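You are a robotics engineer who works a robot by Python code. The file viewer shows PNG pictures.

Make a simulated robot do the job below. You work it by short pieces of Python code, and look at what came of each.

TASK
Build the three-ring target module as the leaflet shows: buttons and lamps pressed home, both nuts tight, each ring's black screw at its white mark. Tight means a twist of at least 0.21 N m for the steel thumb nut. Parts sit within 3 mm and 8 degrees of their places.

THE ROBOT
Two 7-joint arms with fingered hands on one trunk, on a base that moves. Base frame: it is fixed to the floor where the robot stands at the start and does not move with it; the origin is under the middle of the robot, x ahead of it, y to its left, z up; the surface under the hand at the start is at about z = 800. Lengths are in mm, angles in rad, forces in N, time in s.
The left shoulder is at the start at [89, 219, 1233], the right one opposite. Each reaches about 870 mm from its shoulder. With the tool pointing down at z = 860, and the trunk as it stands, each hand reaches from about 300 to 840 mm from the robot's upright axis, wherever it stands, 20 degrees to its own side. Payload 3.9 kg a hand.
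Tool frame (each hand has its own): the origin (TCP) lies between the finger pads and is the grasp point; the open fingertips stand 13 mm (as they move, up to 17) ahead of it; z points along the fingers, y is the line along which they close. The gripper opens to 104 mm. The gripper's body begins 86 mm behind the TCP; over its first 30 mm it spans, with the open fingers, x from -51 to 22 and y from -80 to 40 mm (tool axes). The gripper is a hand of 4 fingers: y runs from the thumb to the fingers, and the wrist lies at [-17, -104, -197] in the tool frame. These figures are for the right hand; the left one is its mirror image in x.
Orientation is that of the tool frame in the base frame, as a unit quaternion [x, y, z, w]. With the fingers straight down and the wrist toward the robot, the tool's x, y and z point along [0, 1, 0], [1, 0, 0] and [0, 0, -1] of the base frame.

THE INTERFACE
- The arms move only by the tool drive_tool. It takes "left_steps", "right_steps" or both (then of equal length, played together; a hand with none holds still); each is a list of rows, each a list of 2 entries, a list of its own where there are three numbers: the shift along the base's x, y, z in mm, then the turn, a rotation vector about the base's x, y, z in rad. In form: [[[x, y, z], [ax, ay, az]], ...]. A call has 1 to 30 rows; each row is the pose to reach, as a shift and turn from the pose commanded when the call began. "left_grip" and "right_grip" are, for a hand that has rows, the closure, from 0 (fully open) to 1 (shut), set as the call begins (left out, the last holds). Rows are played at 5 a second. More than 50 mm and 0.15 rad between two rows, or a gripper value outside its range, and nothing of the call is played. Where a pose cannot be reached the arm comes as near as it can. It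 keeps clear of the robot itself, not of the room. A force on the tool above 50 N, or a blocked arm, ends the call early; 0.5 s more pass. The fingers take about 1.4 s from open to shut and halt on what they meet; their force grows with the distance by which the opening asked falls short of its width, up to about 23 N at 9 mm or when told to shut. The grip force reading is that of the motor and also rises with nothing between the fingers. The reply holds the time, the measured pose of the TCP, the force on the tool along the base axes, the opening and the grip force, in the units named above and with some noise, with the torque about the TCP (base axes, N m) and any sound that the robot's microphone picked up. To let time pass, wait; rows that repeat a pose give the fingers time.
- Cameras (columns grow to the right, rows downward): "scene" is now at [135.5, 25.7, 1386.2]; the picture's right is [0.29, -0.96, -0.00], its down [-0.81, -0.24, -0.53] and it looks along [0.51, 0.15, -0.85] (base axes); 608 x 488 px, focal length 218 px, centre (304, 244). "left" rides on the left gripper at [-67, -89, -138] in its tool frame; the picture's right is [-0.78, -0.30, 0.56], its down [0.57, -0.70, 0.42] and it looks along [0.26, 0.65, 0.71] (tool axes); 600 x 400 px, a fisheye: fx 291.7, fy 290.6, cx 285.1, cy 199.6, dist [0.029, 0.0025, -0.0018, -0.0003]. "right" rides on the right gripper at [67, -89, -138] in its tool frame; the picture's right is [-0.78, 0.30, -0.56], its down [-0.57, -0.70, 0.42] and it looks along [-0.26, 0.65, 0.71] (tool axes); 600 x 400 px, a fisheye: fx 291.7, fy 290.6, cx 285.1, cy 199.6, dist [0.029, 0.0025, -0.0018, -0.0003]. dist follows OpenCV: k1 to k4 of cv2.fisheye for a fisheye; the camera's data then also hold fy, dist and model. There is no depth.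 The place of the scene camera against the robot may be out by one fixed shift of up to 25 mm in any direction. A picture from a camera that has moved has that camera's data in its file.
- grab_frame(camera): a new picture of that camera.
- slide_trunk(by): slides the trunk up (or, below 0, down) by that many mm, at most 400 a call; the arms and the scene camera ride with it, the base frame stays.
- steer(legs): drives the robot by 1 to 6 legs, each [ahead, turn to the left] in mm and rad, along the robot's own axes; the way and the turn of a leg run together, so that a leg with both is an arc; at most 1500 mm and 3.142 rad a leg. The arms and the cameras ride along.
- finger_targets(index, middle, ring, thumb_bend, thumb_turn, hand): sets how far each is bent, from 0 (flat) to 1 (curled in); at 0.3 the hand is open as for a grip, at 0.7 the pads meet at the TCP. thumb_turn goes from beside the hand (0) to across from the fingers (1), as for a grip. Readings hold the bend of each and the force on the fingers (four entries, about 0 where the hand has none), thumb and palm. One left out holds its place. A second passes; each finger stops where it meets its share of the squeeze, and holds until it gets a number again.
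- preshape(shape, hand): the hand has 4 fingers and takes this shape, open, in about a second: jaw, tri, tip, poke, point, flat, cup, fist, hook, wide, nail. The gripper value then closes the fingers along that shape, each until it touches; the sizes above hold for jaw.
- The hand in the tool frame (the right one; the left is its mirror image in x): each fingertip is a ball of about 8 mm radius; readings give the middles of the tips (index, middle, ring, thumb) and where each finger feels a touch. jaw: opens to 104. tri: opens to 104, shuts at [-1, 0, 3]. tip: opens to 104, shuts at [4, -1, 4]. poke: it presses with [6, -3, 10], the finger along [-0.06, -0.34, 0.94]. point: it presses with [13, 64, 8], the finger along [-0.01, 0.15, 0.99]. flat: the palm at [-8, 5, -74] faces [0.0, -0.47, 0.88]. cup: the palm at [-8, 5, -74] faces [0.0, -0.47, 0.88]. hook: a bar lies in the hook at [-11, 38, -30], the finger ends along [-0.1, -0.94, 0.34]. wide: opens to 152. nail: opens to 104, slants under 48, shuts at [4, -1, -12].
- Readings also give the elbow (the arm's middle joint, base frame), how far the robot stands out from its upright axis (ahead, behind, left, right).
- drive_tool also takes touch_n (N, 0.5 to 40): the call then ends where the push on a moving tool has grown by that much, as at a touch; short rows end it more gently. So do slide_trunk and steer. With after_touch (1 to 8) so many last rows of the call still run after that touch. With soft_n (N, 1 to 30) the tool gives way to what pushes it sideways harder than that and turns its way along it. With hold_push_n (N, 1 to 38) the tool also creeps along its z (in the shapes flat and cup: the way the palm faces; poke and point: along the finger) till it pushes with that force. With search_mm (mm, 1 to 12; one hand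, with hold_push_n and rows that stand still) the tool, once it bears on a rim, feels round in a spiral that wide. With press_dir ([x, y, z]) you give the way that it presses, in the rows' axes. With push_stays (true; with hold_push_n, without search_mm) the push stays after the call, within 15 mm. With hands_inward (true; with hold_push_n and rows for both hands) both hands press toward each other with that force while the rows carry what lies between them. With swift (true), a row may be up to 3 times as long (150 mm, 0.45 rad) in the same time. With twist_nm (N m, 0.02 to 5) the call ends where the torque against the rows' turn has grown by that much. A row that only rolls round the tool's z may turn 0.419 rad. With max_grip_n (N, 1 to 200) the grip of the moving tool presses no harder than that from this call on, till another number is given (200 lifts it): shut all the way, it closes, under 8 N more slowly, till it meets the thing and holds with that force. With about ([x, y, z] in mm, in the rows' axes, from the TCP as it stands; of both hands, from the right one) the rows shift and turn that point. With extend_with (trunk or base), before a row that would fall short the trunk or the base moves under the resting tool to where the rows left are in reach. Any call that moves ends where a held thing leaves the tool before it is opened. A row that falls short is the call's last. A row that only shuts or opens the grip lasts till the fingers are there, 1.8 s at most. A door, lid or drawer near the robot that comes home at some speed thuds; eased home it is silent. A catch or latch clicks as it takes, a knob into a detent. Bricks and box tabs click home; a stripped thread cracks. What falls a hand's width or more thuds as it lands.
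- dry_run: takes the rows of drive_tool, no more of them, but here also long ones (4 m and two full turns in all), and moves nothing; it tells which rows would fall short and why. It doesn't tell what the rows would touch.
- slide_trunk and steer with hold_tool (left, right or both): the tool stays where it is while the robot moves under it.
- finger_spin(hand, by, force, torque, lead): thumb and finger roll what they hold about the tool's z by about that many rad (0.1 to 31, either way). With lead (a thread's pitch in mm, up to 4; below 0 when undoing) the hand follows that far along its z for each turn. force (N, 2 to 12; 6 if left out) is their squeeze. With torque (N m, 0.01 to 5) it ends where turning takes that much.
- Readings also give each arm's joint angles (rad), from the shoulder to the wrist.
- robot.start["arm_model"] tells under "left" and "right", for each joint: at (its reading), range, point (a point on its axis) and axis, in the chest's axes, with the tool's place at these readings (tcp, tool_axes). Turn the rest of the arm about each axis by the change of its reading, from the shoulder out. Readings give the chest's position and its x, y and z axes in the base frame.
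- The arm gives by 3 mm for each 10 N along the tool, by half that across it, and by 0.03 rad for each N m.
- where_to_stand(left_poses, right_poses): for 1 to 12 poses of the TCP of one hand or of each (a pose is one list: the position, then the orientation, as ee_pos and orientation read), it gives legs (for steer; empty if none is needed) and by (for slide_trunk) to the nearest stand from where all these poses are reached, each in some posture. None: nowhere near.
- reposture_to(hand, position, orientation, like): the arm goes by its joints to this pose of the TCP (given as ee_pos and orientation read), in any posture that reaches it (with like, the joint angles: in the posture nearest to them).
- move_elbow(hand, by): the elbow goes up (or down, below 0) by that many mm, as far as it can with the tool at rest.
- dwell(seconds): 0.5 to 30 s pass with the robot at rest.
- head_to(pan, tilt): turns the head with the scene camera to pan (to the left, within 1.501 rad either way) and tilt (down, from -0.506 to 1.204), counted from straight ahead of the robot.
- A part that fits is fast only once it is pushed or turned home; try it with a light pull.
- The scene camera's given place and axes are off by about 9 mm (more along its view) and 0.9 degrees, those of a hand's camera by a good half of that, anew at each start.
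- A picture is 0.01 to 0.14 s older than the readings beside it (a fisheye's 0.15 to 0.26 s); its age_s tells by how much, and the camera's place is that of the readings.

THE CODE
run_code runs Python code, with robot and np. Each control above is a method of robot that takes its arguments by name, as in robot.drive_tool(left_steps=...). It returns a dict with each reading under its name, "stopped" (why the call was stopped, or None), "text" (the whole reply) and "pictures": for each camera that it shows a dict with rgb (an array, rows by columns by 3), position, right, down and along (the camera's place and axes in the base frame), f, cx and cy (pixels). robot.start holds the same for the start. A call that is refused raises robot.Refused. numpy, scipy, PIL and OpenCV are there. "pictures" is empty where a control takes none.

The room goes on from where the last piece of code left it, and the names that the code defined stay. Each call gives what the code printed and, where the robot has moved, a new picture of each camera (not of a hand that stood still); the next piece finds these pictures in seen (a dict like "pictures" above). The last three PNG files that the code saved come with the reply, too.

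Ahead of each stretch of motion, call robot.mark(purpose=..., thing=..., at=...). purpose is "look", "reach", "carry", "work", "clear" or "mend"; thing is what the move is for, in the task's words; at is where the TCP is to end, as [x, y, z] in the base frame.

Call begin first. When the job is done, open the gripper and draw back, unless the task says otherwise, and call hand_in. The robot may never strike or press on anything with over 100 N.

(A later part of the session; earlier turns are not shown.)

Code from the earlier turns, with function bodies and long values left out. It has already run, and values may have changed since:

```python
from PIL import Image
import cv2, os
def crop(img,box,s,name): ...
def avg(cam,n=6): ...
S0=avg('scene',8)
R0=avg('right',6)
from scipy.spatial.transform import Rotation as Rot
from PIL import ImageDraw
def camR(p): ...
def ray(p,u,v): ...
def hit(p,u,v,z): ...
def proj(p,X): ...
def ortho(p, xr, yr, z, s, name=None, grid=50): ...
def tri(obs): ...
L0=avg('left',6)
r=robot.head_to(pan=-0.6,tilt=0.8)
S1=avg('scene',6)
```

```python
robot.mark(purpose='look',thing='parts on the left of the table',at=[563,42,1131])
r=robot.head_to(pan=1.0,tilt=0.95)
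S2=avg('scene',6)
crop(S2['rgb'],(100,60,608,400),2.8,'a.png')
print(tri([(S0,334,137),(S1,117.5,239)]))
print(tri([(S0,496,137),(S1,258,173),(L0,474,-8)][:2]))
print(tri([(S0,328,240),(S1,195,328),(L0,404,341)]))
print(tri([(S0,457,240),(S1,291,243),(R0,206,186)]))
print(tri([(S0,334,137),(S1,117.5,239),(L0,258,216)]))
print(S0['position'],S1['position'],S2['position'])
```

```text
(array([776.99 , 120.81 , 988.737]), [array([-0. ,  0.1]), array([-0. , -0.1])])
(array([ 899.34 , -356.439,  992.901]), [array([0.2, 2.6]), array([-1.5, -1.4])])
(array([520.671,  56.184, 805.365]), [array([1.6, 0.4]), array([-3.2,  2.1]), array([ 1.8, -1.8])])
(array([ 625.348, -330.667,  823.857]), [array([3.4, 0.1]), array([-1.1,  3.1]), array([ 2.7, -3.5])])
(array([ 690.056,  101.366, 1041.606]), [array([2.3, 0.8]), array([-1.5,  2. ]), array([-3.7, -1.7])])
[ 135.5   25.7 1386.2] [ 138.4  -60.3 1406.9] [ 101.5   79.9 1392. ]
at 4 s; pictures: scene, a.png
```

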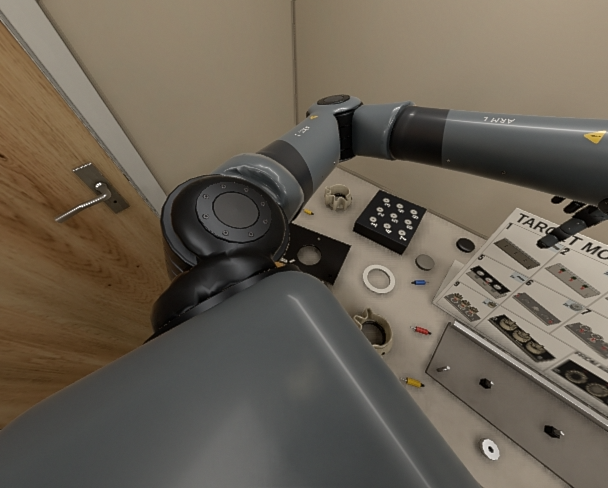

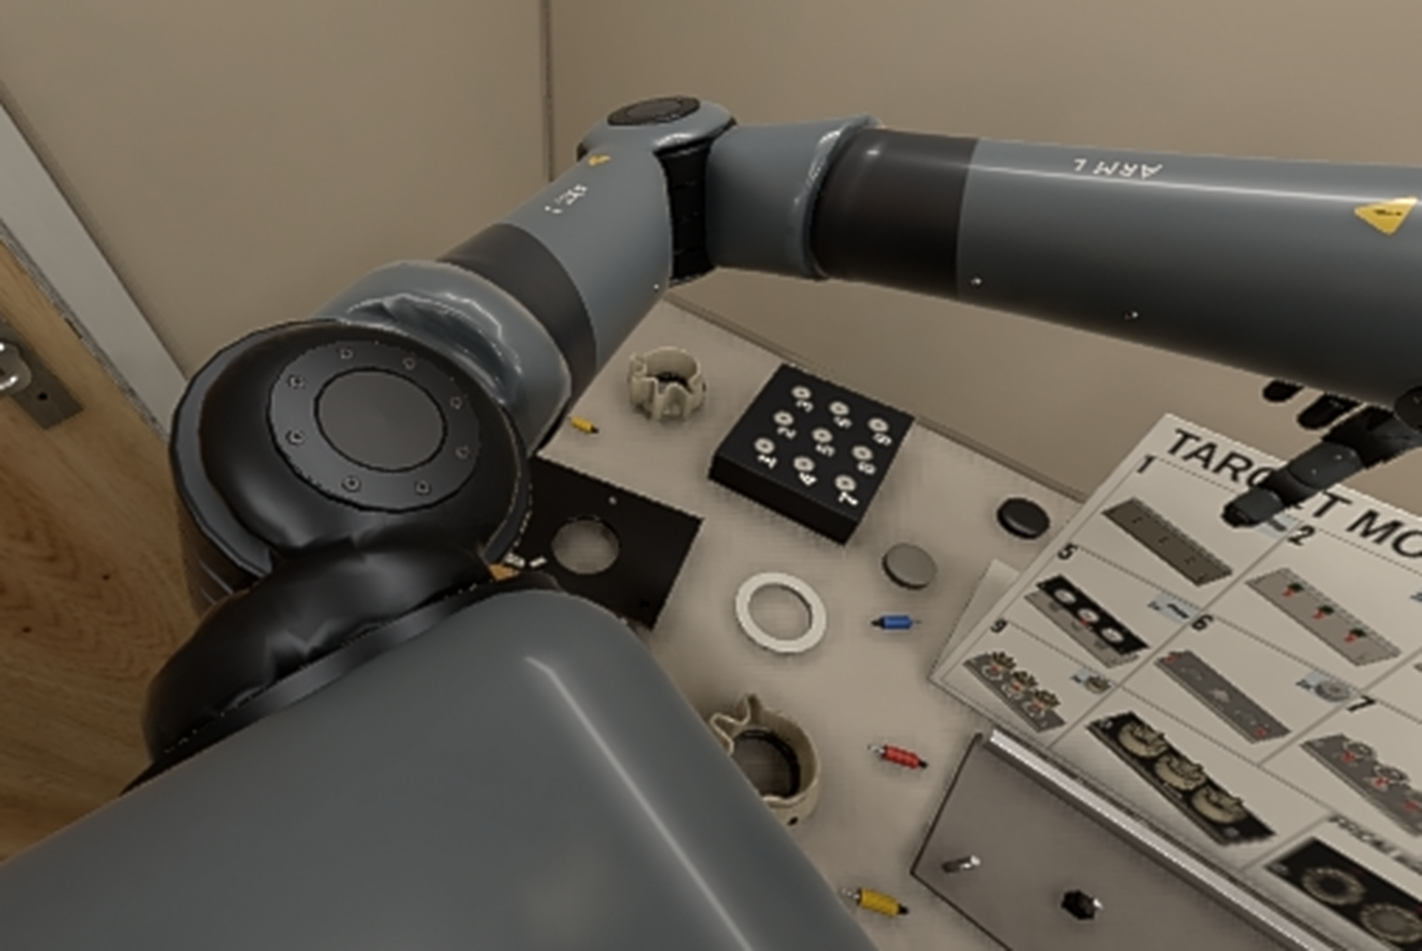

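```python
from scipy.spatial.transform import Slerp
ST=dict(r)   # last readings
TA=0.275
def T2B(X,Y): return np.array([np.cos(TA)*X-np.sin(TA)*Y, np.sin(TA)*X+np.cos(TA)*Y])
def B2T(x,y): return np.array([np.cos(TA)*x+np.sin(TA)*y, -np.sin(TA)*x+np.cos(TA)*y])
RD=Rot.from_matrix(np.array([[0,1,0],[1,0,0],[0,0,-1.]]).T)
def down(yaw,pitch=0,roll=0):
    # yaw: heading of tool y (deg); pitch>0: fingers point forward (deg); roll about the heading
    return Rot.from_euler('z',yaw,degrees=True)*Rot.from_euler('x',roll,degrees=True)*Rot.from_euler('y',-pitch,degrees=True)*RD
def pose(h): return np.array(ST[h+'_ee_pos'],float),Rot.from_quat(ST[h+'_orientation'])
def yawof(R): m=R.as_matrix(); return np.degrees(np.arctan2(m[1,1],m[0,1]))
def upd(r):
    for k,v in r.items():
        if k not in('pictures',): ST[k]=v
    return r
def rep(r,hs=('left','right')):
    print('t',r.get('t'),'stopped:',r.get('stopped'))
    for h in hs:
        p,R=pose(h); print(' ',h,p,'yaw %.1f'%yawof(R),'z',R.as_matrix()[:,2],'F',ST[h+'_ft_force'],'T',ST[h+'_torque'],'gap',ST[h+'_finger_gap'],'gf',ST[h+'_finger_force'],ST[h+'_finger forces'])
    known=('t:','left_','right_','trunk travel','robot x','stands out','chest ','head pan')
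    ex=[l for l in r['text'].split('\n') if not l.startswith(known)]
    if ex: print('  >>',' | '.join(ex))
def path(h,wps,step=45,astep=0.135,n=None,ease=True,blend=25):
    p0,R0_=pose(h); Ps=[p0]; Rs=[R0_]
    for w in wps:
        Ps.append(np.array(w[0],float) if w[0] is not None else Ps[-1]); Rs.append(w[1] if w[1] is not None else Rs[-1])
    L=[max(np.linalg.norm(Ps[i+1]-Ps[i])/step,(Rs[i+1]*Rs[i].inv()).magnitude()/astep,1e-4) for i in range(len(wps))]
    c=np.r_[0,np.cumsum(L)]; tot=c[-1]
    need=max(1,int(np.ceil(tot+(1.2 if ease and tot>1.5 else 0))))
    if n is None: n=need
    w=np.ones(n)
    if ease and n>=3 and n>=need and tot>1.5: w[0]=0.5; w[-1]=0.35
    s=np.cumsum(w)/w.sum()*tot; s[-1]=tot
    sl=Slerp(c,Rot.concatenate(Rs)); Pa=np.array(Ps)
    rows=[]
    for t in s:
        t=min(t,tot); p=np.array([np.interp(t,c,Pa[:,k]) for k in range(3)])
        rows.append([(p-p0).round(2).tolist(),(sl(t)*R0_.inv()).as_rotvec().round(5).tolist()])
    return rows
def dry(h,wps,**k):
    rows=path(h,wps,**k); r=robot.dry_run(**{h+'_steps':rows[:30]}); print(h,len(rows),'rows:',r['text'][:700]); return r
def go(h,wps,grip=None,step=45,astep=0.135,n=None,ease=True,hold=0,quiet=False,**kw):
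    rows=path(h,wps,step,astep,n,ease); rows+= [rows[-1]]*hold
    a={h+'_steps':rows}
    if grip is not None: a[h+'_grip']=grip
    r=upd(robot.drive_tool(**a,**kw))
    if not quiet: rep(r,(h,))
    return r
def go2(wl,wr,gl=None,gr=None,step=45,**kw):
    n=max(len(path('left',wl,step)),len(path('right',wr,step)))
    a=dict(left_steps=path('left',wl,step,n=n),right_steps=path('right',wr,step,n=n))
    if gl is not None: a['left_grip']=gl
    if gr is not None: a['right_grip']=gr
    r=upd(robot.drive_tool(**a,**kw)); rep(r); return r
dry('left',[((620,170,1125),down(-25)),((670,290,1080),down(-50))])
```

```text
left 8 rows: every row is in reach
left fingertips at the last pose, as now bent (base frame): [[698.0, 237.0, 1077.0], [717.0, 251.0, 1076.0], [735.0, 267.0, 1080.0], [631.0, 336.0, 1080.0]]
at 4 s; pictures: scene
```

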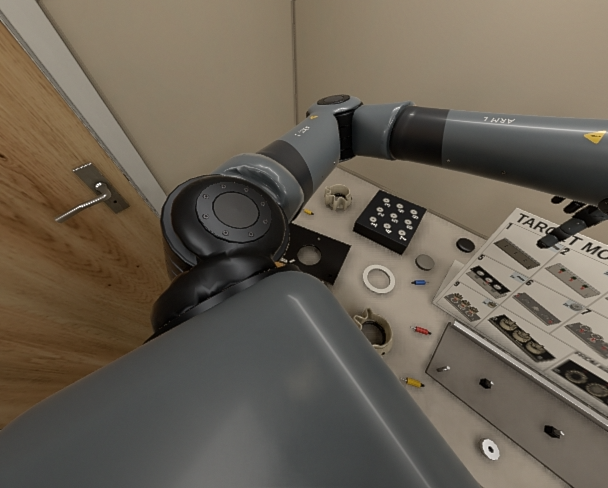

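```python
robot.mark(purpose='look',thing='parts behind the leaflet',at=[670,290,1080])
r=go('left',[((620,170,1125),down(-25)),((670,290,1080),down(-50))])
L1=avg('left',6)
crop(L1['rgb'],(200,0,600,400),3,'a.png')
```

```text
t 5.7 stopped: None
  left [ 669.7  289.6 1083.6] yaw -50.1 z [-0.002 -0.001 -1.   ] F [0.1, 0.3, -1.0] T [-0.03, 0.0, 0.0] gap 103.6 gf 0.0 [0.1, 0.0, 0.1, 0.1, 0.0, 0.1]
  >> left joints allow a turn about the tool's z of: [0.873, -3.142]
at 6 s; pictures: scene, left, a.png
```

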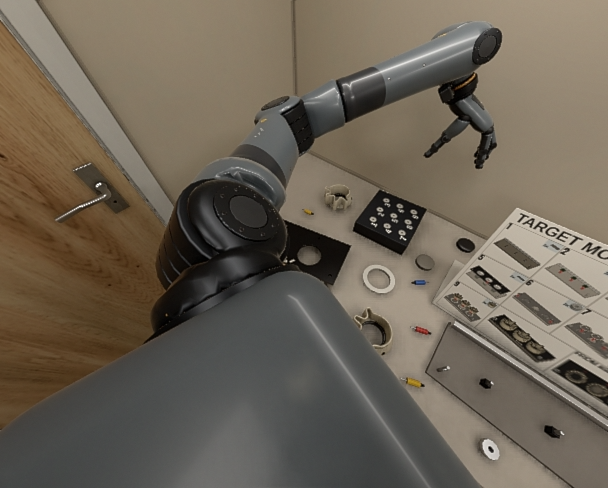

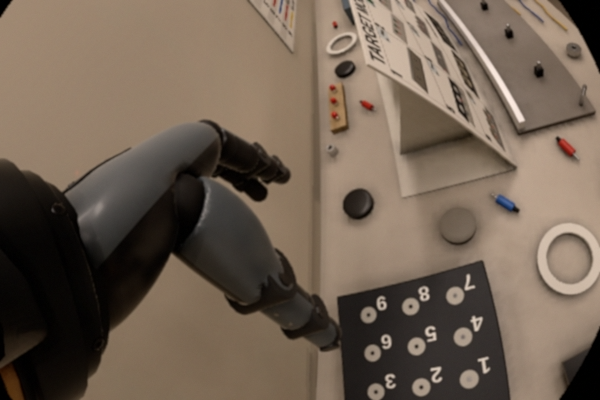

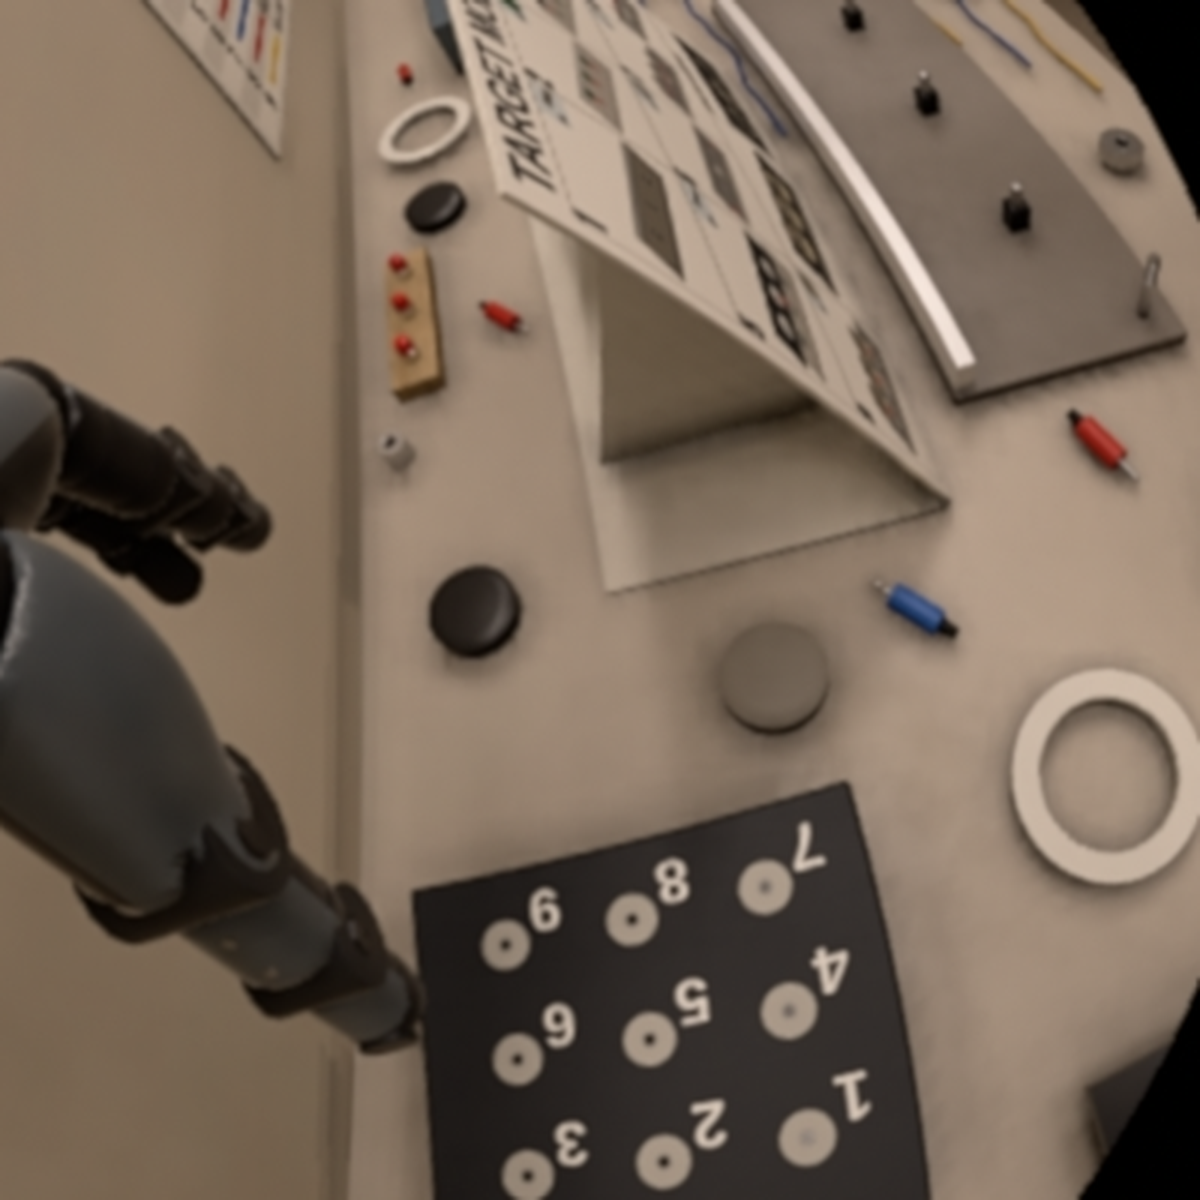

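```python
def c3(u,v): return 200+u/3-0.33, v/3-0.33
def TT(X): return np.r_[B2T(X[0],X[1]),X[2]].round(1)
for n,(u,v,z) in dict(lamp1=(403,345,835),lamp2=(401,301,835),lamp3=(398,263,835),spacer=(392,442,820),btnB1=(475,608,818),btnB2=(435,203,818),wring=(425,130,806),plug=(502,317,806),btnG=(774,675,818),footBL=(608,592,800),footFL=(948,505,800),strut=(602,460,803),tb1=(362,600,800),tb2=(352,200,800),wall1=(338,600,800),blk1=(400,400,800),blk2=(445,388,800),postL=(1016,222,803),stud=(1145,315,803),nut=(1121,143,812),corner=(1183,340,800)).items():
    X=hit(L1,*c3(u,v),z); print(n,X.round(1),TT(X))
X,e=tri([(S0,334,137),(S1,117.5,239),(S2,517,208),(L1,*c3(503,195)),(L0,258,216)]); print(X,TT(X),e)
def orthoT(p,Xr,Yr,z,s,name=None,grid=50):
    xs=np.arange(Xr[1],Xr[0],-1/s); ys=np.arange(Yr[1],Yr[0],-1/s)
    Y,X=np.meshgrid(ys,xs); x,y=T2B(X,Y); uv=proj(p,np.stack([x,y,np.full_like(X,z)],-1)).astype(np.float32)
    im=cv2.remap(p['rgb'],uv[...,0],uv[...,1],cv2.INTER_CUBIC)
    I=Image.fromarray(im); d=ImageDraw.Draw(I)
    if grid:
        for x in np.arange(np.ceil(Xr[0]/grid)*grid,Xr[1],grid):
            d.text((2,(Xr[1]-x)*s-5),'%g'%x,fill=(0,255,255))
            for y in np.arange(np.ceil(Yr[0]/grid)*grid,Yr[1],grid):
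                a,b=(Yr[1]-y)*s,(Xr[1]-x)*s; d.line([a-3,b,a+3,b],fill=(0,255,255)); d.line([a,b-3,a,b+3],fill=(0,255,255))
        for y in np.arange(np.ceil(Yr[0]/grid)*grid,Yr[1],grid): d.text(((Yr[1]-y)*s-8,2),'%g'%y,fill=(0,255,255))
    if name: I.save(name)
    return I
orthoT(L1,(300,950),(-750,250),800,1.5,'a.png')
for k in ['left','right']: print(k,ST[k+'_joint angles'])
```

```text
lamp1 [834.4 -51.9 835. ] [ 788.9 -276.5  835. ]
lamp2 [845.1 -94.7 835. ] [ 787.6 -320.6  835. ]
lamp3 [ 856.2 -135.8  835. ] [ 787.2 -363.2  835. ]
spacer [834.7  17.3 820. ] [ 808.1 -210.   820. ]
btnB1 [756.  132.5 818. ] [763.6 -77.8 818. ]
btnB2 [ 848.8 -219.5  818. ] [ 757.3 -441.8  818. ]
wring [ 887.2 -349.7  806. ] [ 758.9 -577.4  806. ]
plug [779.8 -91.9 806. ] [ 725.6 -300.2  806. ]
btnG [594.8 163.6 818. ] [616.8  -4.1 818. ]
footBL [687.9 113.5 800. ] [692.9 -77.5 800. ]
footFL [506.7  63.3 800. ] [504.8 -76.7 800. ]
strut [699.7  30.3 803. ] [ 681.7 -160.8  803. ]
tb1 [841.2 120.4 800. ] [ 842.2 -112.5  800. ]
tb2 [ 951.7 -278.   800. ] [ 840.4 -526.   800. ]
wall1 [858.7 120.6 800. ] [ 859.2 -117.1  800. ]
blk1 [850.2 -33.3 800. ] [ 809.3 -262.9  800. ]
blk2 [816.6 -39.1 800. ] [ 775.3 -259.4  800. ]
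postL [ 433.5 -134.3  803. ] [ 380.7 -247.   803. ]
stud [369.9 -56.5 803. ] [ 340.6 -154.8  803. ]
nut [ 342.1 -196.   812. ] [ 276.  -281.6  812. ]
corner [349.1 -41.  800. ] [ 324.8 -134.3  800. ]
[ 664.412   99.219 1057.873] [ 666.4  -84.9 1057.9] [array([1.8, 0.6]), array([-4.1,  3.2]), array([7.1, 4.9]), array([-10.2,  -0.2]), array([-6.3,  8.9])]
left [0.99, 1.11, -0.6, 1.433, 1.644, -1.297, -0.44]
right [-0.005, 2.532, -0.639, 2.292, 0.429, -0.012, 1.861]
at 6 s; pictures: a.png
```

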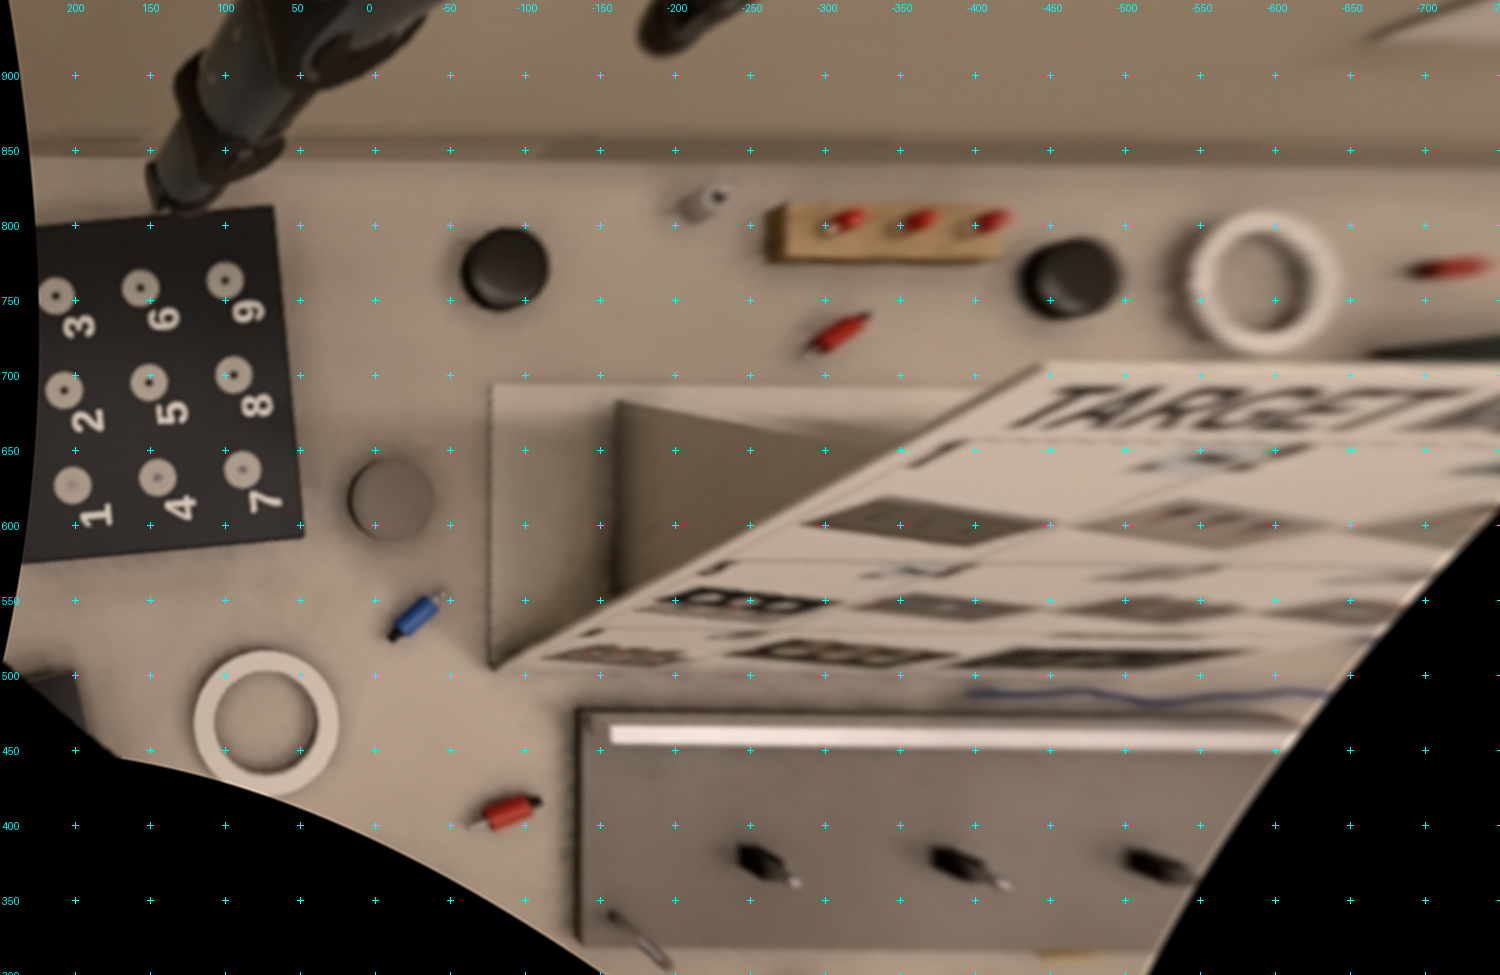

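```python
TD=np.degrees(TA)
def PB(X,Y,z): return np.r_[T2B(X,Y),z]
def DT(yaw,pitch=0,roll=0): return down(yaw+TD,pitch,roll)
def P7(p,R): return [*map(float,p),*map(float,R.as_quat())]
def legs_end(legs,x=0,y=0,h=0):
    for a,t in legs:
        if abs(t)<1e-6: x+=a*np.cos(h); y+=a*np.sin(h)
        else: x+=a/t*(np.sin(h+t)-np.sin(h)); y+=-a/t*(np.cos(h+t)-np.cos(h))
        h+=t
    return x,y,h
def wts(**k):
    r=robot.where_to_stand(**k); print(r['text'][:400].replace('\n',' | '))
    if r.get('legs') is not None:
        x,y,h=legs_end(r['legs'],*ST['robot x, y, heading']); print('   -> table stand',B2T(x,y).round(0),'heading %.0f'%(np.degrees(h)-TD))
    return r
wts(left_poses=[P7(PB(808,-210,815),DT(-70)),P7(PB(790,-363,835),DT(-70))])
wts(left_poses=[P7(PB(808,-210,815),DT(-90)),P7(PB(808,-210,1100),DT(-90)),P7(PB(790,-363,835),DT(-90))])
wts(left_poses=[P7(PB(900,-210,815),DT(0))],right_poses=[P7(PB(900,-510,815),DT(0))])
wts(left_poses=[P7(PB(980,-210,815),DT(0))],right_poses=[P7(PB(980,-510,815),DT(0))])
wts(left_poses=[P7(PB(1100,-210,815),DT(0))],right_poses=[P7(PB(1100,-510,815),DT(0))])
crop(S1['rgb'],(200,330,400,488),6,'a.png')
```

```text
legs: [[0.0, -0.321], [237.2, 0.0], [0.0, 0.059]] | by: 0.0
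   -> table stand [ 199. -130.] heading -31
legs: [[0.0, -0.644], [375.0, 0.0], [0.0, 0.644]] | by: 0.0
   -> table stand [ 230. -295.] heading -16
legs: [[0.0, -0.464], [335.4, 0.0], [0.0, 0.726]] | by: -100.0
   -> table stand [ 251. -223.] heading -1
legs: [[0.0, -0.785], [530.3, 0.0], [0.0, 1.047]] | by: -100.0
   -> table stand [ 262. -459.] heading -1
legs: None | by: None
at 6 s; pictures: scene, a.png
```

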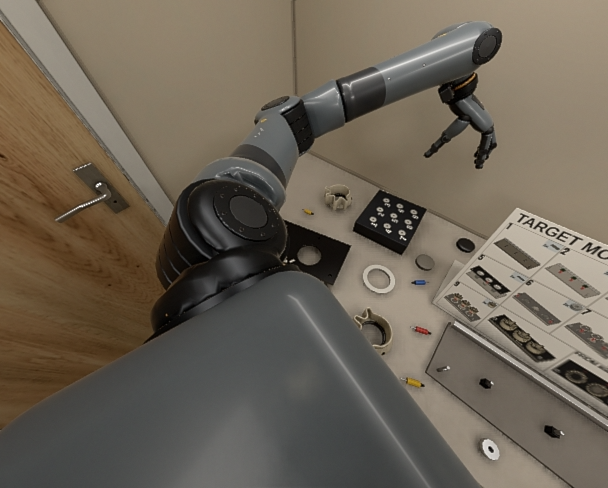

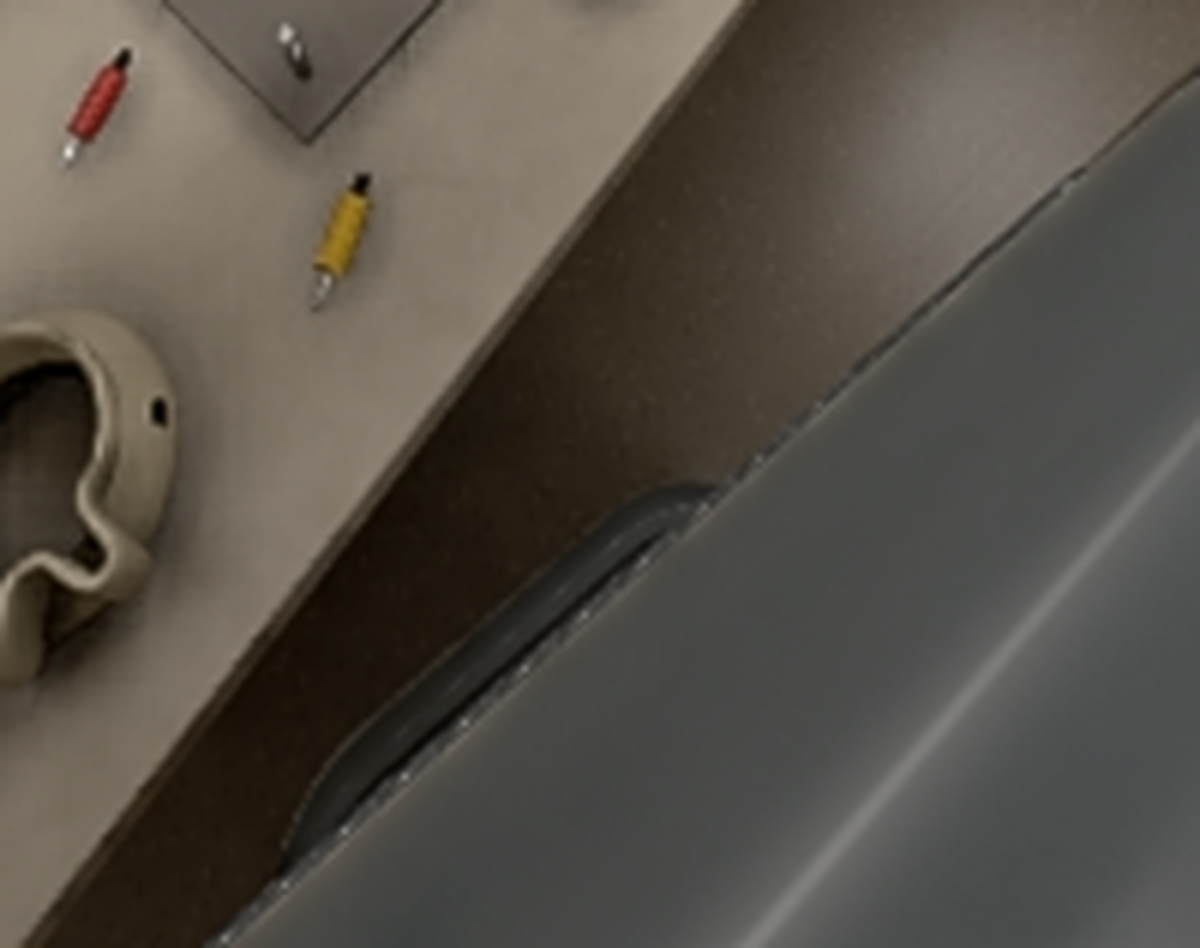

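```python
w=[((430,400,1090),down(-92))]
r=dry('left',w)
if 'every row is in reach' in r['text']:
    robot.mark(purpose='look',thing='room between the torso and the table edge',at=[430,400,1090])
    r=go('left',w)
    L2=avg('left',6)
    crop(L2['rgb'],(200,0,600,400),3,'a.png')
```

```text
left 8 rows: every row is in reach
left fingertips at the last pose, as now bent (base frame): [[416.0, 342.0, 1084.0], [439.0, 340.0, 1083.0], [463.0, 339.0, 1087.0], [432.0, 460.0, 1086.0]]
t 7.8 stopped: None
  left [ 429.9  400.7 1084.7] yaw -91.9 z [ 0.008  0.002 -1.   ] F [-0.7, 0.4, 0.0] T [-0.02, 0.02, -0.03] gap 103.6 gf 0.0 [0.0, 0.0, 0.0, 0.1, 0.0, 0.0]
  >> left joints allow a turn about the tool's z of: [2.094, -1.222]
at 8 s; pictures: scene, left, a.png
```

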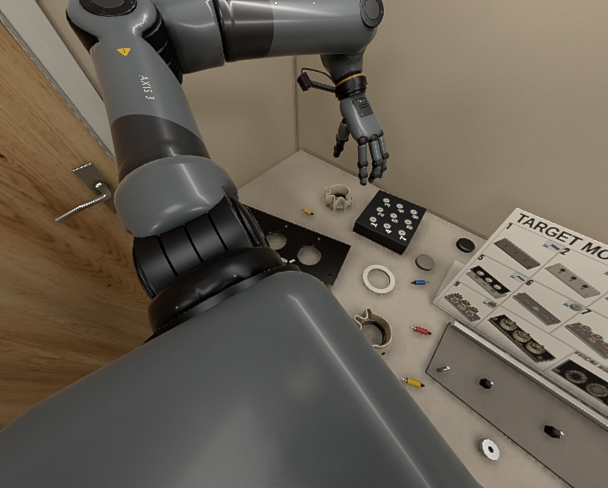

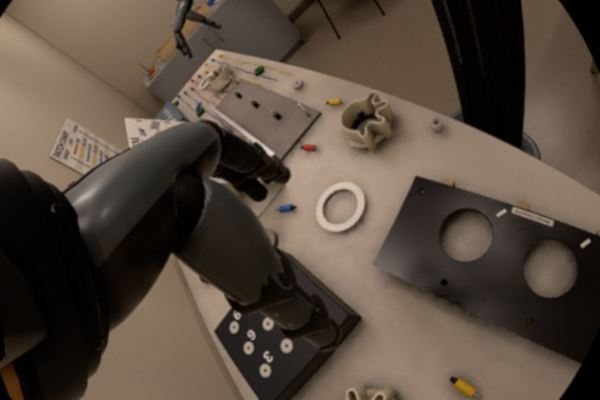

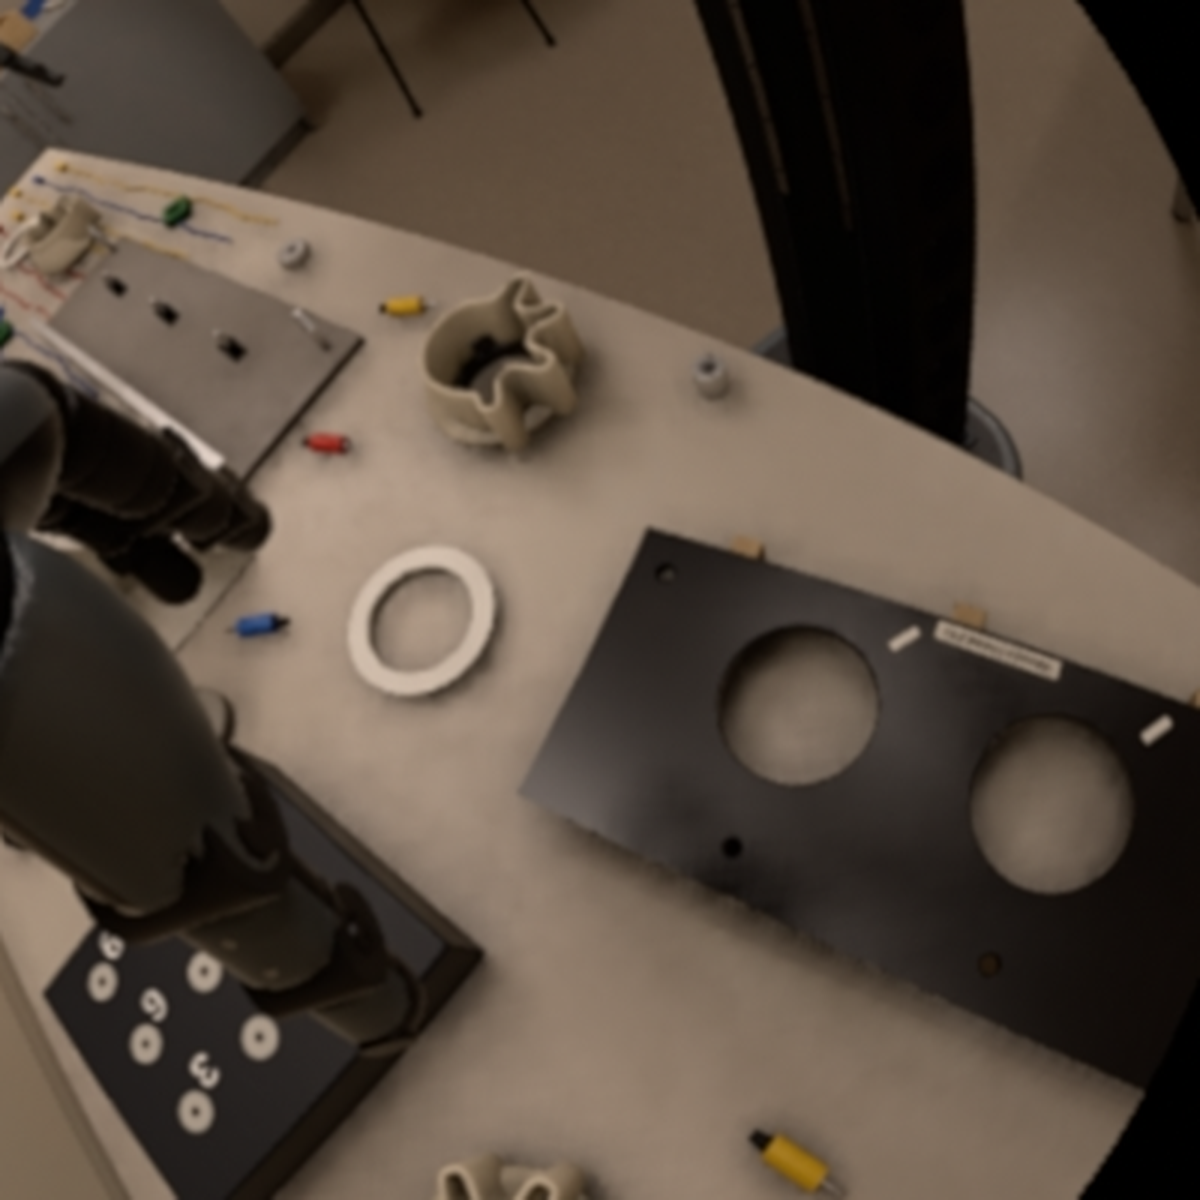

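```python
o=np.array(L2['position']); print(o)
for u,v in [(697,0),(745,150),(790,350),(965,0),(975,220),(968,440),(1020,470),(755,352)]:
    d=ray(L2,*c3(u,v)); n=np.array([-d[1],d[0]])/np.hypot(d[0],d[1]); t=-(o[:2]@d[:2])/(d[:2]@d[:2])
    print((u,v),'az %.1f'%np.degrees(np.arctan2(d[1],d[0])),'closest',(o+t*d).round(0),'off %.0f'%(n@o[:2]))
im=np.clip((L2['rgb']/255.)**0.45*255,0,255).astype(np.uint8)
crop(im,(400,0,600,200),5,'a.png')
orthoT(L2,(150,850),(-300,650),800,1.5,'b.png')
print(ST['chest position'],ST['trunk travel left (down, up)'],ST['left_joint angles'],ST['left_elbow'])
```

```text
[ 365.3  490.5 1221.7]
(697, 0) az -126.6 closest [  1.  -1. 894.] off 1
(745, 150) az -126.8 closest [ -1.   1. 753.] off -1
(790, 350) az -126.9 closest [ -2.   2. 499.] off -3
(965, 0) az -144.2 closest [-108.  150.  886.] off -185
(975, 220) az -144.2 closest [-108.  149.  690.] off -184
(968, 440) az -144.9 closest [-110.  156.  392.] off -191
(1020, 470) az -150.9 closest [-122.  220.  395.] off -251
(755, 352) az -123.5 closest [ 28. -18. 506.] off 33
[1.3, 0.2, 1219.5] [-673.0, 267.0] [0.101, 1.925, -0.07, 1.773, 2.566, -1.436, -1.468] [100.7, 494.7, 1322.9]
at 8 s; pictures: a.png, b.png
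```

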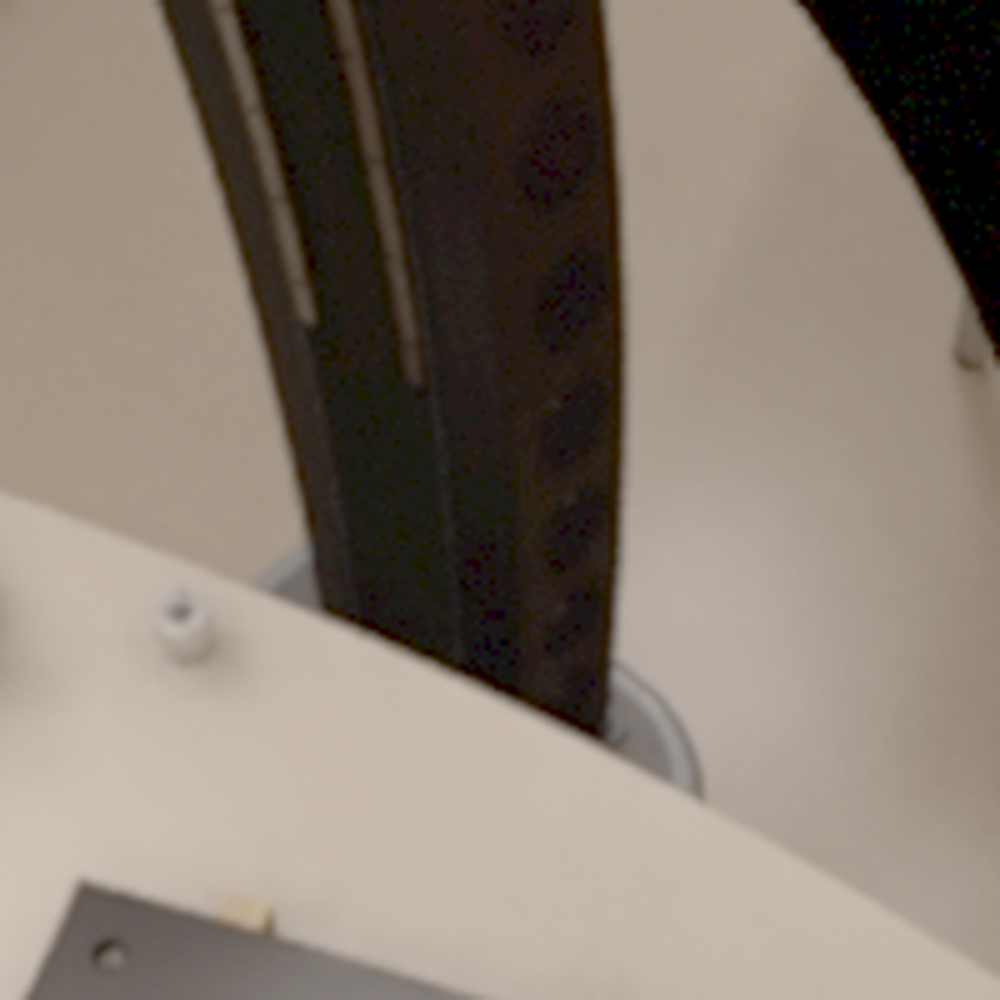

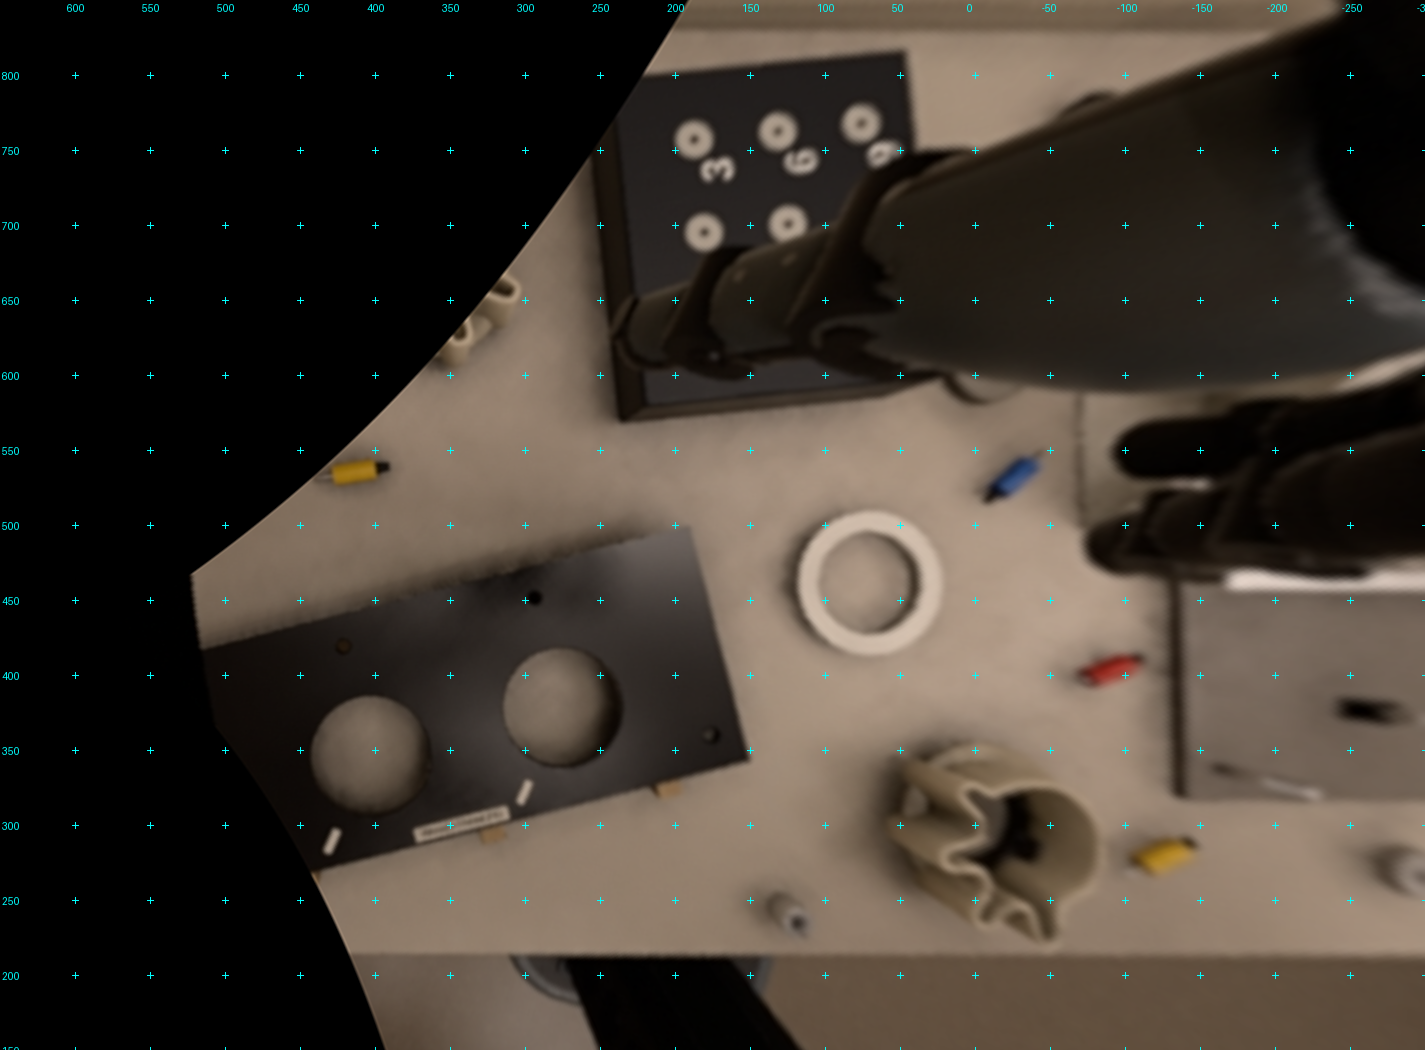

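```python
from scipy.optimize import least_squares
AM=robot.start['arm_model']
def rod(a,t):
    K=np.array([[0,-a[2],a[1]],[a[2],0,-a[0]],[-a[1],a[0],0]]); return np.eye(3)+np.sin(t)*K+(1-np.cos(t))*K@K
AMn={h:dict(at=np.array(AM[h]['at']),pt=np.array(AM[h]['point']),ax=np.array([np.array(a)/np.linalg.norm(a) for a in AM[h]['axis']]),tcp=np.array(AM[h]['tcp']),R=np.array(AM[h]['tool_axes']).T,rg=np.array(AM[h]['range'])) for h in AM}
def fk(h,q):
    m=AMn[h]; R=np.eye(3); t=np.zeros(3); pts=[]; axs=[]
    for i in range(7):
        pts.append(R@m['pt'][i]+t); axs.append(R@m['ax'][i])
        Ri=rod(m['ax'][i],q[i]-m['at'][i]); t=t+R@(m['pt'][i]-Ri@m['pt'][i]); R=R@Ri
    return R@m['tcp']+t,R@m['R'],np.array(pts),np.array(axs)
def ik(h,p,Rm,q0,it=60):
    m=AMn[h]; q=np.array(q0,float); lo=m['rg'][:,0]+0.05; hi=m['rg'][:,1]-0.05
    for _ in range(it):
        pp,RR,pts,axs=fk(h,q); e=np.r_[(p-pp)/200,Rot.from_matrix(Rm@RR.T).as_rotvec()]
        if np.linalg.norm(e)<2e-3: return q,True
        J=np.r_[np.cross(axs,pp-pts).T/200,axs.T]
        for k in range(2):
            dq=J.T@np.linalg.solve(J@J.T+0.003*np.eye(6),e)
            blk=((q<=lo+1e-6)&(dq<0))|((q>=hi-1e-6)&(dq>0))
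            if not blk.any(): break
            J=J*(~blk)
        dq*=min(1,0.5/max(abs(dq).max(),1e-9)); q=np.clip(q+dq,lo,hi)
    return q,False
p,R,pts,axs=fk('left',ST['left_joint angles']); print(p+ST['chest position'],ST['left_ee_pos'],pts+ST['chest position'],ST['left_elbow'])
def tochest(stand,X,Y,z,R):   # stand=(X,Y,heading deg in table axes,chest z); R in base frame
    sx,sy,hd,cz=stand; Rz=Rot.from_euler('z',-hd,degrees=True)
    return Rz.apply([X-sx,Y-sy,z-cz]),(Rz*Rot.from_euler('z',-TD,degrees=True)*R).as_matrix()
def fromchest(stand,P):
    sx,sy,hd,cz=stand; return Rot.from_euler('z',hd,degrees=True).apply(P)+[sx,sy,cz]
seeds={'left':[ST['left_joint angles'],AM['left']['at'],[0.99,1.11,-0.6,1.433,1.644,-1.297,-0.44],[-0.005,2.4,-0.64,2.2,0.4,0,1.8]],'right':[AM['right']['at'],ST['left_joint angles'],AM['left']['at'],[0.99,1.11,-0.6,1.433,1.644,-1.297,-0.44]]}
# mirror check
print(fk('right',AM['left']['at'])[0],fk('left',AM['left']['at'])[0])
def leafdist(P):  # distance to the leaflet board in table axes
    a=np.array([505,800.]); b=np.array([682,1050.]); q=P[:,[0,2]]; t=np.clip((q-a)@(b-a)/((b-a)@(b-a)),0,1)
    d=np.linalg.norm(q-a-t[:,None]*(b-a),axis=1); dy=np.maximum(0,np.maximum(P[:,1]+75,-495-P[:,1])); return np.hypot(d,dy)
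def evalp(h,stand,X,Y,z,R):
    p,Rm=tochest(stand,X,Y,z,R); out=[]
    for s in seeds[h]:
        q,ok=ik(h,p,Rm,s)
        if ok:
            pts=fromchest(stand,fk(h,q)[2]); seg=np.linspace(pts[3],pts[5],30)
            out.append((q.round(2),pts[3].round(0),pts[5].round(0),leafdist(seg).min().round(0)))
    return out
for st in [(100,-330,0,1220),(150,-330,0,1250),(200,-330,0,1300),(150,-330,-25,1300)]:
    print(st)
    for n,a in dict(sp=(808,-210,815,DT(-70,0,0)),lamp=(790,-363,835,DT(-75)),b2=(757,-442,812,DT(-90))).items():
        o=evalp('left',st,*a); print('  ',n,sorted(o,key=lambda x:-x[3])[:1])
```

```text
[ 430.71   400.468 1084.142] [429.9, 400.7, 1084.7] [[  71.1    153.8   1219.6  ]
 [  73.098  223.329 1219.671]
 [  72.677  304.682 1249.787]
 [ 101.35   494.405 1320.824]
 [ 214.148  500.57  1326.788]
 [ 449.491  504.361 1280.835]
 [ 448.723  471.267 1236.937]] [100.7, 494.7, 1322.9]
[561.9   -41.793 -89.011] [561.9  42.1 -89. ]
(100, -330, 0, 1220)
   sp [(array([ 1.07,  0.38, -0.81,  0.62,  1.58, -1.05, -1.09]), array([ 452.,  -73., 1115.]), array([ 788., -106., 1012.]), np.float64(5.0))]
   lamp [(array([ 1.26,  0.18, -1.17,  0.55,  1.82, -0.91, -0.96]), array([ 463., -147., 1143.]), array([ 779., -258., 1032.]), np.float64(16.0))]
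   b2 []
(150, -330, 0, 1250)
   sp [(array([ 1.03,  0.66, -1.24,  1.07,  1.85, -0.78, -0.91]), array([ 484.,    2., 1153.]), array([ 788., -106., 1012.]), np.float64(12.0))]
   lamp [(array([ 1.17,  0.42, -1.36,  1.06,  1.75, -0.72, -0.67]), array([ 509.,  -72., 1161.]), array([ 779., -258., 1032.]), np.float64(26.0))]
   b2 [(array([ 1.2 ,  0.11, -1.32,  0.7 ,  1.87, -0.85, -1.04]), array([ 502., -162., 1149.]), array([ 773., -338., 1009.]), np.float64(7.0))]
(200, -330, 0, 1300)
   sp [(array([ 0.99,  0.74, -1.41,  1.24,  1.87, -0.59, -0.86]), array([ 520.,   26., 1199.]), array([ 788., -106., 1012.]), np.float64(32.0))]
   lamp [(array([ 1.14,  0.49, -1.55,  1.24,  1.69, -0.52, -0.53]), array([ 552.,  -50., 1205.]), array([ 779., -258., 1032.]), np.float64(44.0))]
   b2 [(array([ 1.15,  0.21, -1.51,  0.95,  1.88, -0.65, -0.91]), array([ 549., -130., 1185.]), array([ 774., -338., 1009.]), np.float64(24.0))]
(150, -330, -25, 1300)
   sp [(array([ 1.24,  1.17, -2.35,  1.35,  0.77,  0.43,  0.73]), array([ 585.,  -44., 1292.]), array([ 788., -106., 1012.]), np.float64(63.0))]
   lamp [(array([ 0.89,  1.07, -1.41,  1.51,  1.66, -0.41, -0.45]), array([ 575.,  -48., 1228.]), array([ 779., -258., 1032.]), np.float64(54.0))]
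   b2 [(array([ 0.97,  0.85, -1.44,  1.34,  1.84, -0.51, -0.77]), array([ 588., -112., 1206.]), array([ 774., -338., 1009.]), np.float64(39.0))]
at 8 s; pictures: none, as the robot has not moved
```

```python
from scipy import ndimage as ndi
S3=avg('scene',6)
VIEWS={}
def addview(n,p,cam,Rb=0.0): VIEWS[n]=dict(p=p,cam=cam,hd=Rb)
for n,c in [('S0','scene'),('S1','scene'),('S3','scene'),('L0','left'),('L1','left'),('L2','left'),('R0','right')]: addview(n,globals()[n],c)
CAL={'scene':np.zeros(9),'left':np.zeros(6),'right':np.zeros(6)}
def fix(p,cam,cal=None,hd=None):
    c=(cal or CAL)[cam]; R=camR(p); U,_,Vt=np.linalg.svd(R); R=U@Vt; q=dict(p)
    pos=np.array(p['position'])+R@c[:3]
    if cam=='scene':
        h=ST['robot x, y, heading'][2] if hd is None else hd
        pos=pos+Rot.from_euler('z',h).apply(c[6:9])
    R2=R@Rot.from_rotvec(c[3:6]).as_matrix(); q.update(position=pos,right=R2[:,0],down=R2[:,1],along=R2[:,2]); return q
def V(n): v=VIEWS[n]; return fix(v['p'],v['cam'],hd=v['hd'])
def score(img,kind):
    f=img.astype(float); r,g,b=f[...,0],f[...,1],f[...,2]; s=r+g+b+30
    if kind=='red': return np.clip((r-np.maximum(g,b))/s-0.08,0,None)
    if kind=='blue': return np.clip((b-r)/s-0.0,0,None)
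    if kind=='yellow': return np.clip((np.minimum(r,g*1.25)-b)/s-0.17,0,None)
    if kind=='green': return np.clip((g-np.maximum(r,b))/s-0.02,0,None)
    if kind=='bright': return f.mean(2)
    if kind=='dark': return 255-f.mean(2)
def blob(p,uv,kind,rad,minr=0):
    H,W=p['rgb'].shape[:2]; u,v=uv; R=int(rad)
    if not(3<u<W-3 and 3<v<H-3): return None
    x0,y0=max(0,int(u)-R),max(0,int(v)-R); sub=p['rgb'][y0:int(v)+R+1,x0:int(u)+R+1]
    s=score(sub,kind); k=4; s=cv2.resize(s,None,fx=k,fy=k,interpolation=cv2.INTER_CUBIC)
    lo=np.percentile(s,20) if kind in('bright','dark') else 0
    if s.max()-lo<(25 if kind in('bright','dark') else 0.04): return None
    m=ndi.binary_fill_holes(s>(lo+s.max())/2 if kind in('bright','dark') else s>s.max()*0.4); lab,n=ndi.label(m)
    if n==0: return None
    cs=[(np.array(ndi.center_of_mass(lab==i))[::-1]+.5)/k-.5+[x0,y0] for i in range(1,n+1)]; ar=[(lab==i).sum()/k/k for i in range(1,n+1)]
    i=min(range(n),key=lambda i:np.linalg.norm(cs[i]-uv)+(100 if ar[i]<minr else 0)); return cs[i]
FE={'pr1':(408,-92,806,'red'),'pb1':(535,-26,806,'blue'),'py1':(280,-126,806,'yellow'),'py2':(537,412,806,'yellow'),'pb2':(620,-570,806,'blue'),'py3':(680,-597,806,'yellow'),'g1':(283,-525,806,'green'),'g2':(532,-692,806,'green'),'pb3':(520,-750,806,'blue')}
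PT={k:PB(*v[:3]) for k,v in FE.items()}
OBS={}
tiles=[]
for k,f in FE.items():
    row=[]
    for n in VIEWS:
        p=V(n); uv=proj(p,PT[k]); c=blob(p,uv,f[3],16,6)
        t=np.zeros((150,150,3),np.uint8)
        if c is not None:
            OBS[(n,k)]=c; M=np.array([[5,0,75-5*c[0]],[0,5,75-5*c[1]]]); t=cv2.warpAffine(p['rgb'],M,(150,150),flags=cv2.INTER_CUBIC); cv2.drawMarker(t,(75,75),(255,255,255),cv2.MARKER_CROSS,8)
        cv2.putText(t,n+' '+k,(2,12),0,0.45,(0,255,255)); row.append(t)
    tiles.append(np.vstack(row))
Image.fromarray(np.hstack(tiles)).save('a.png')
```

```text
at 8 s; pictures: a.png
```

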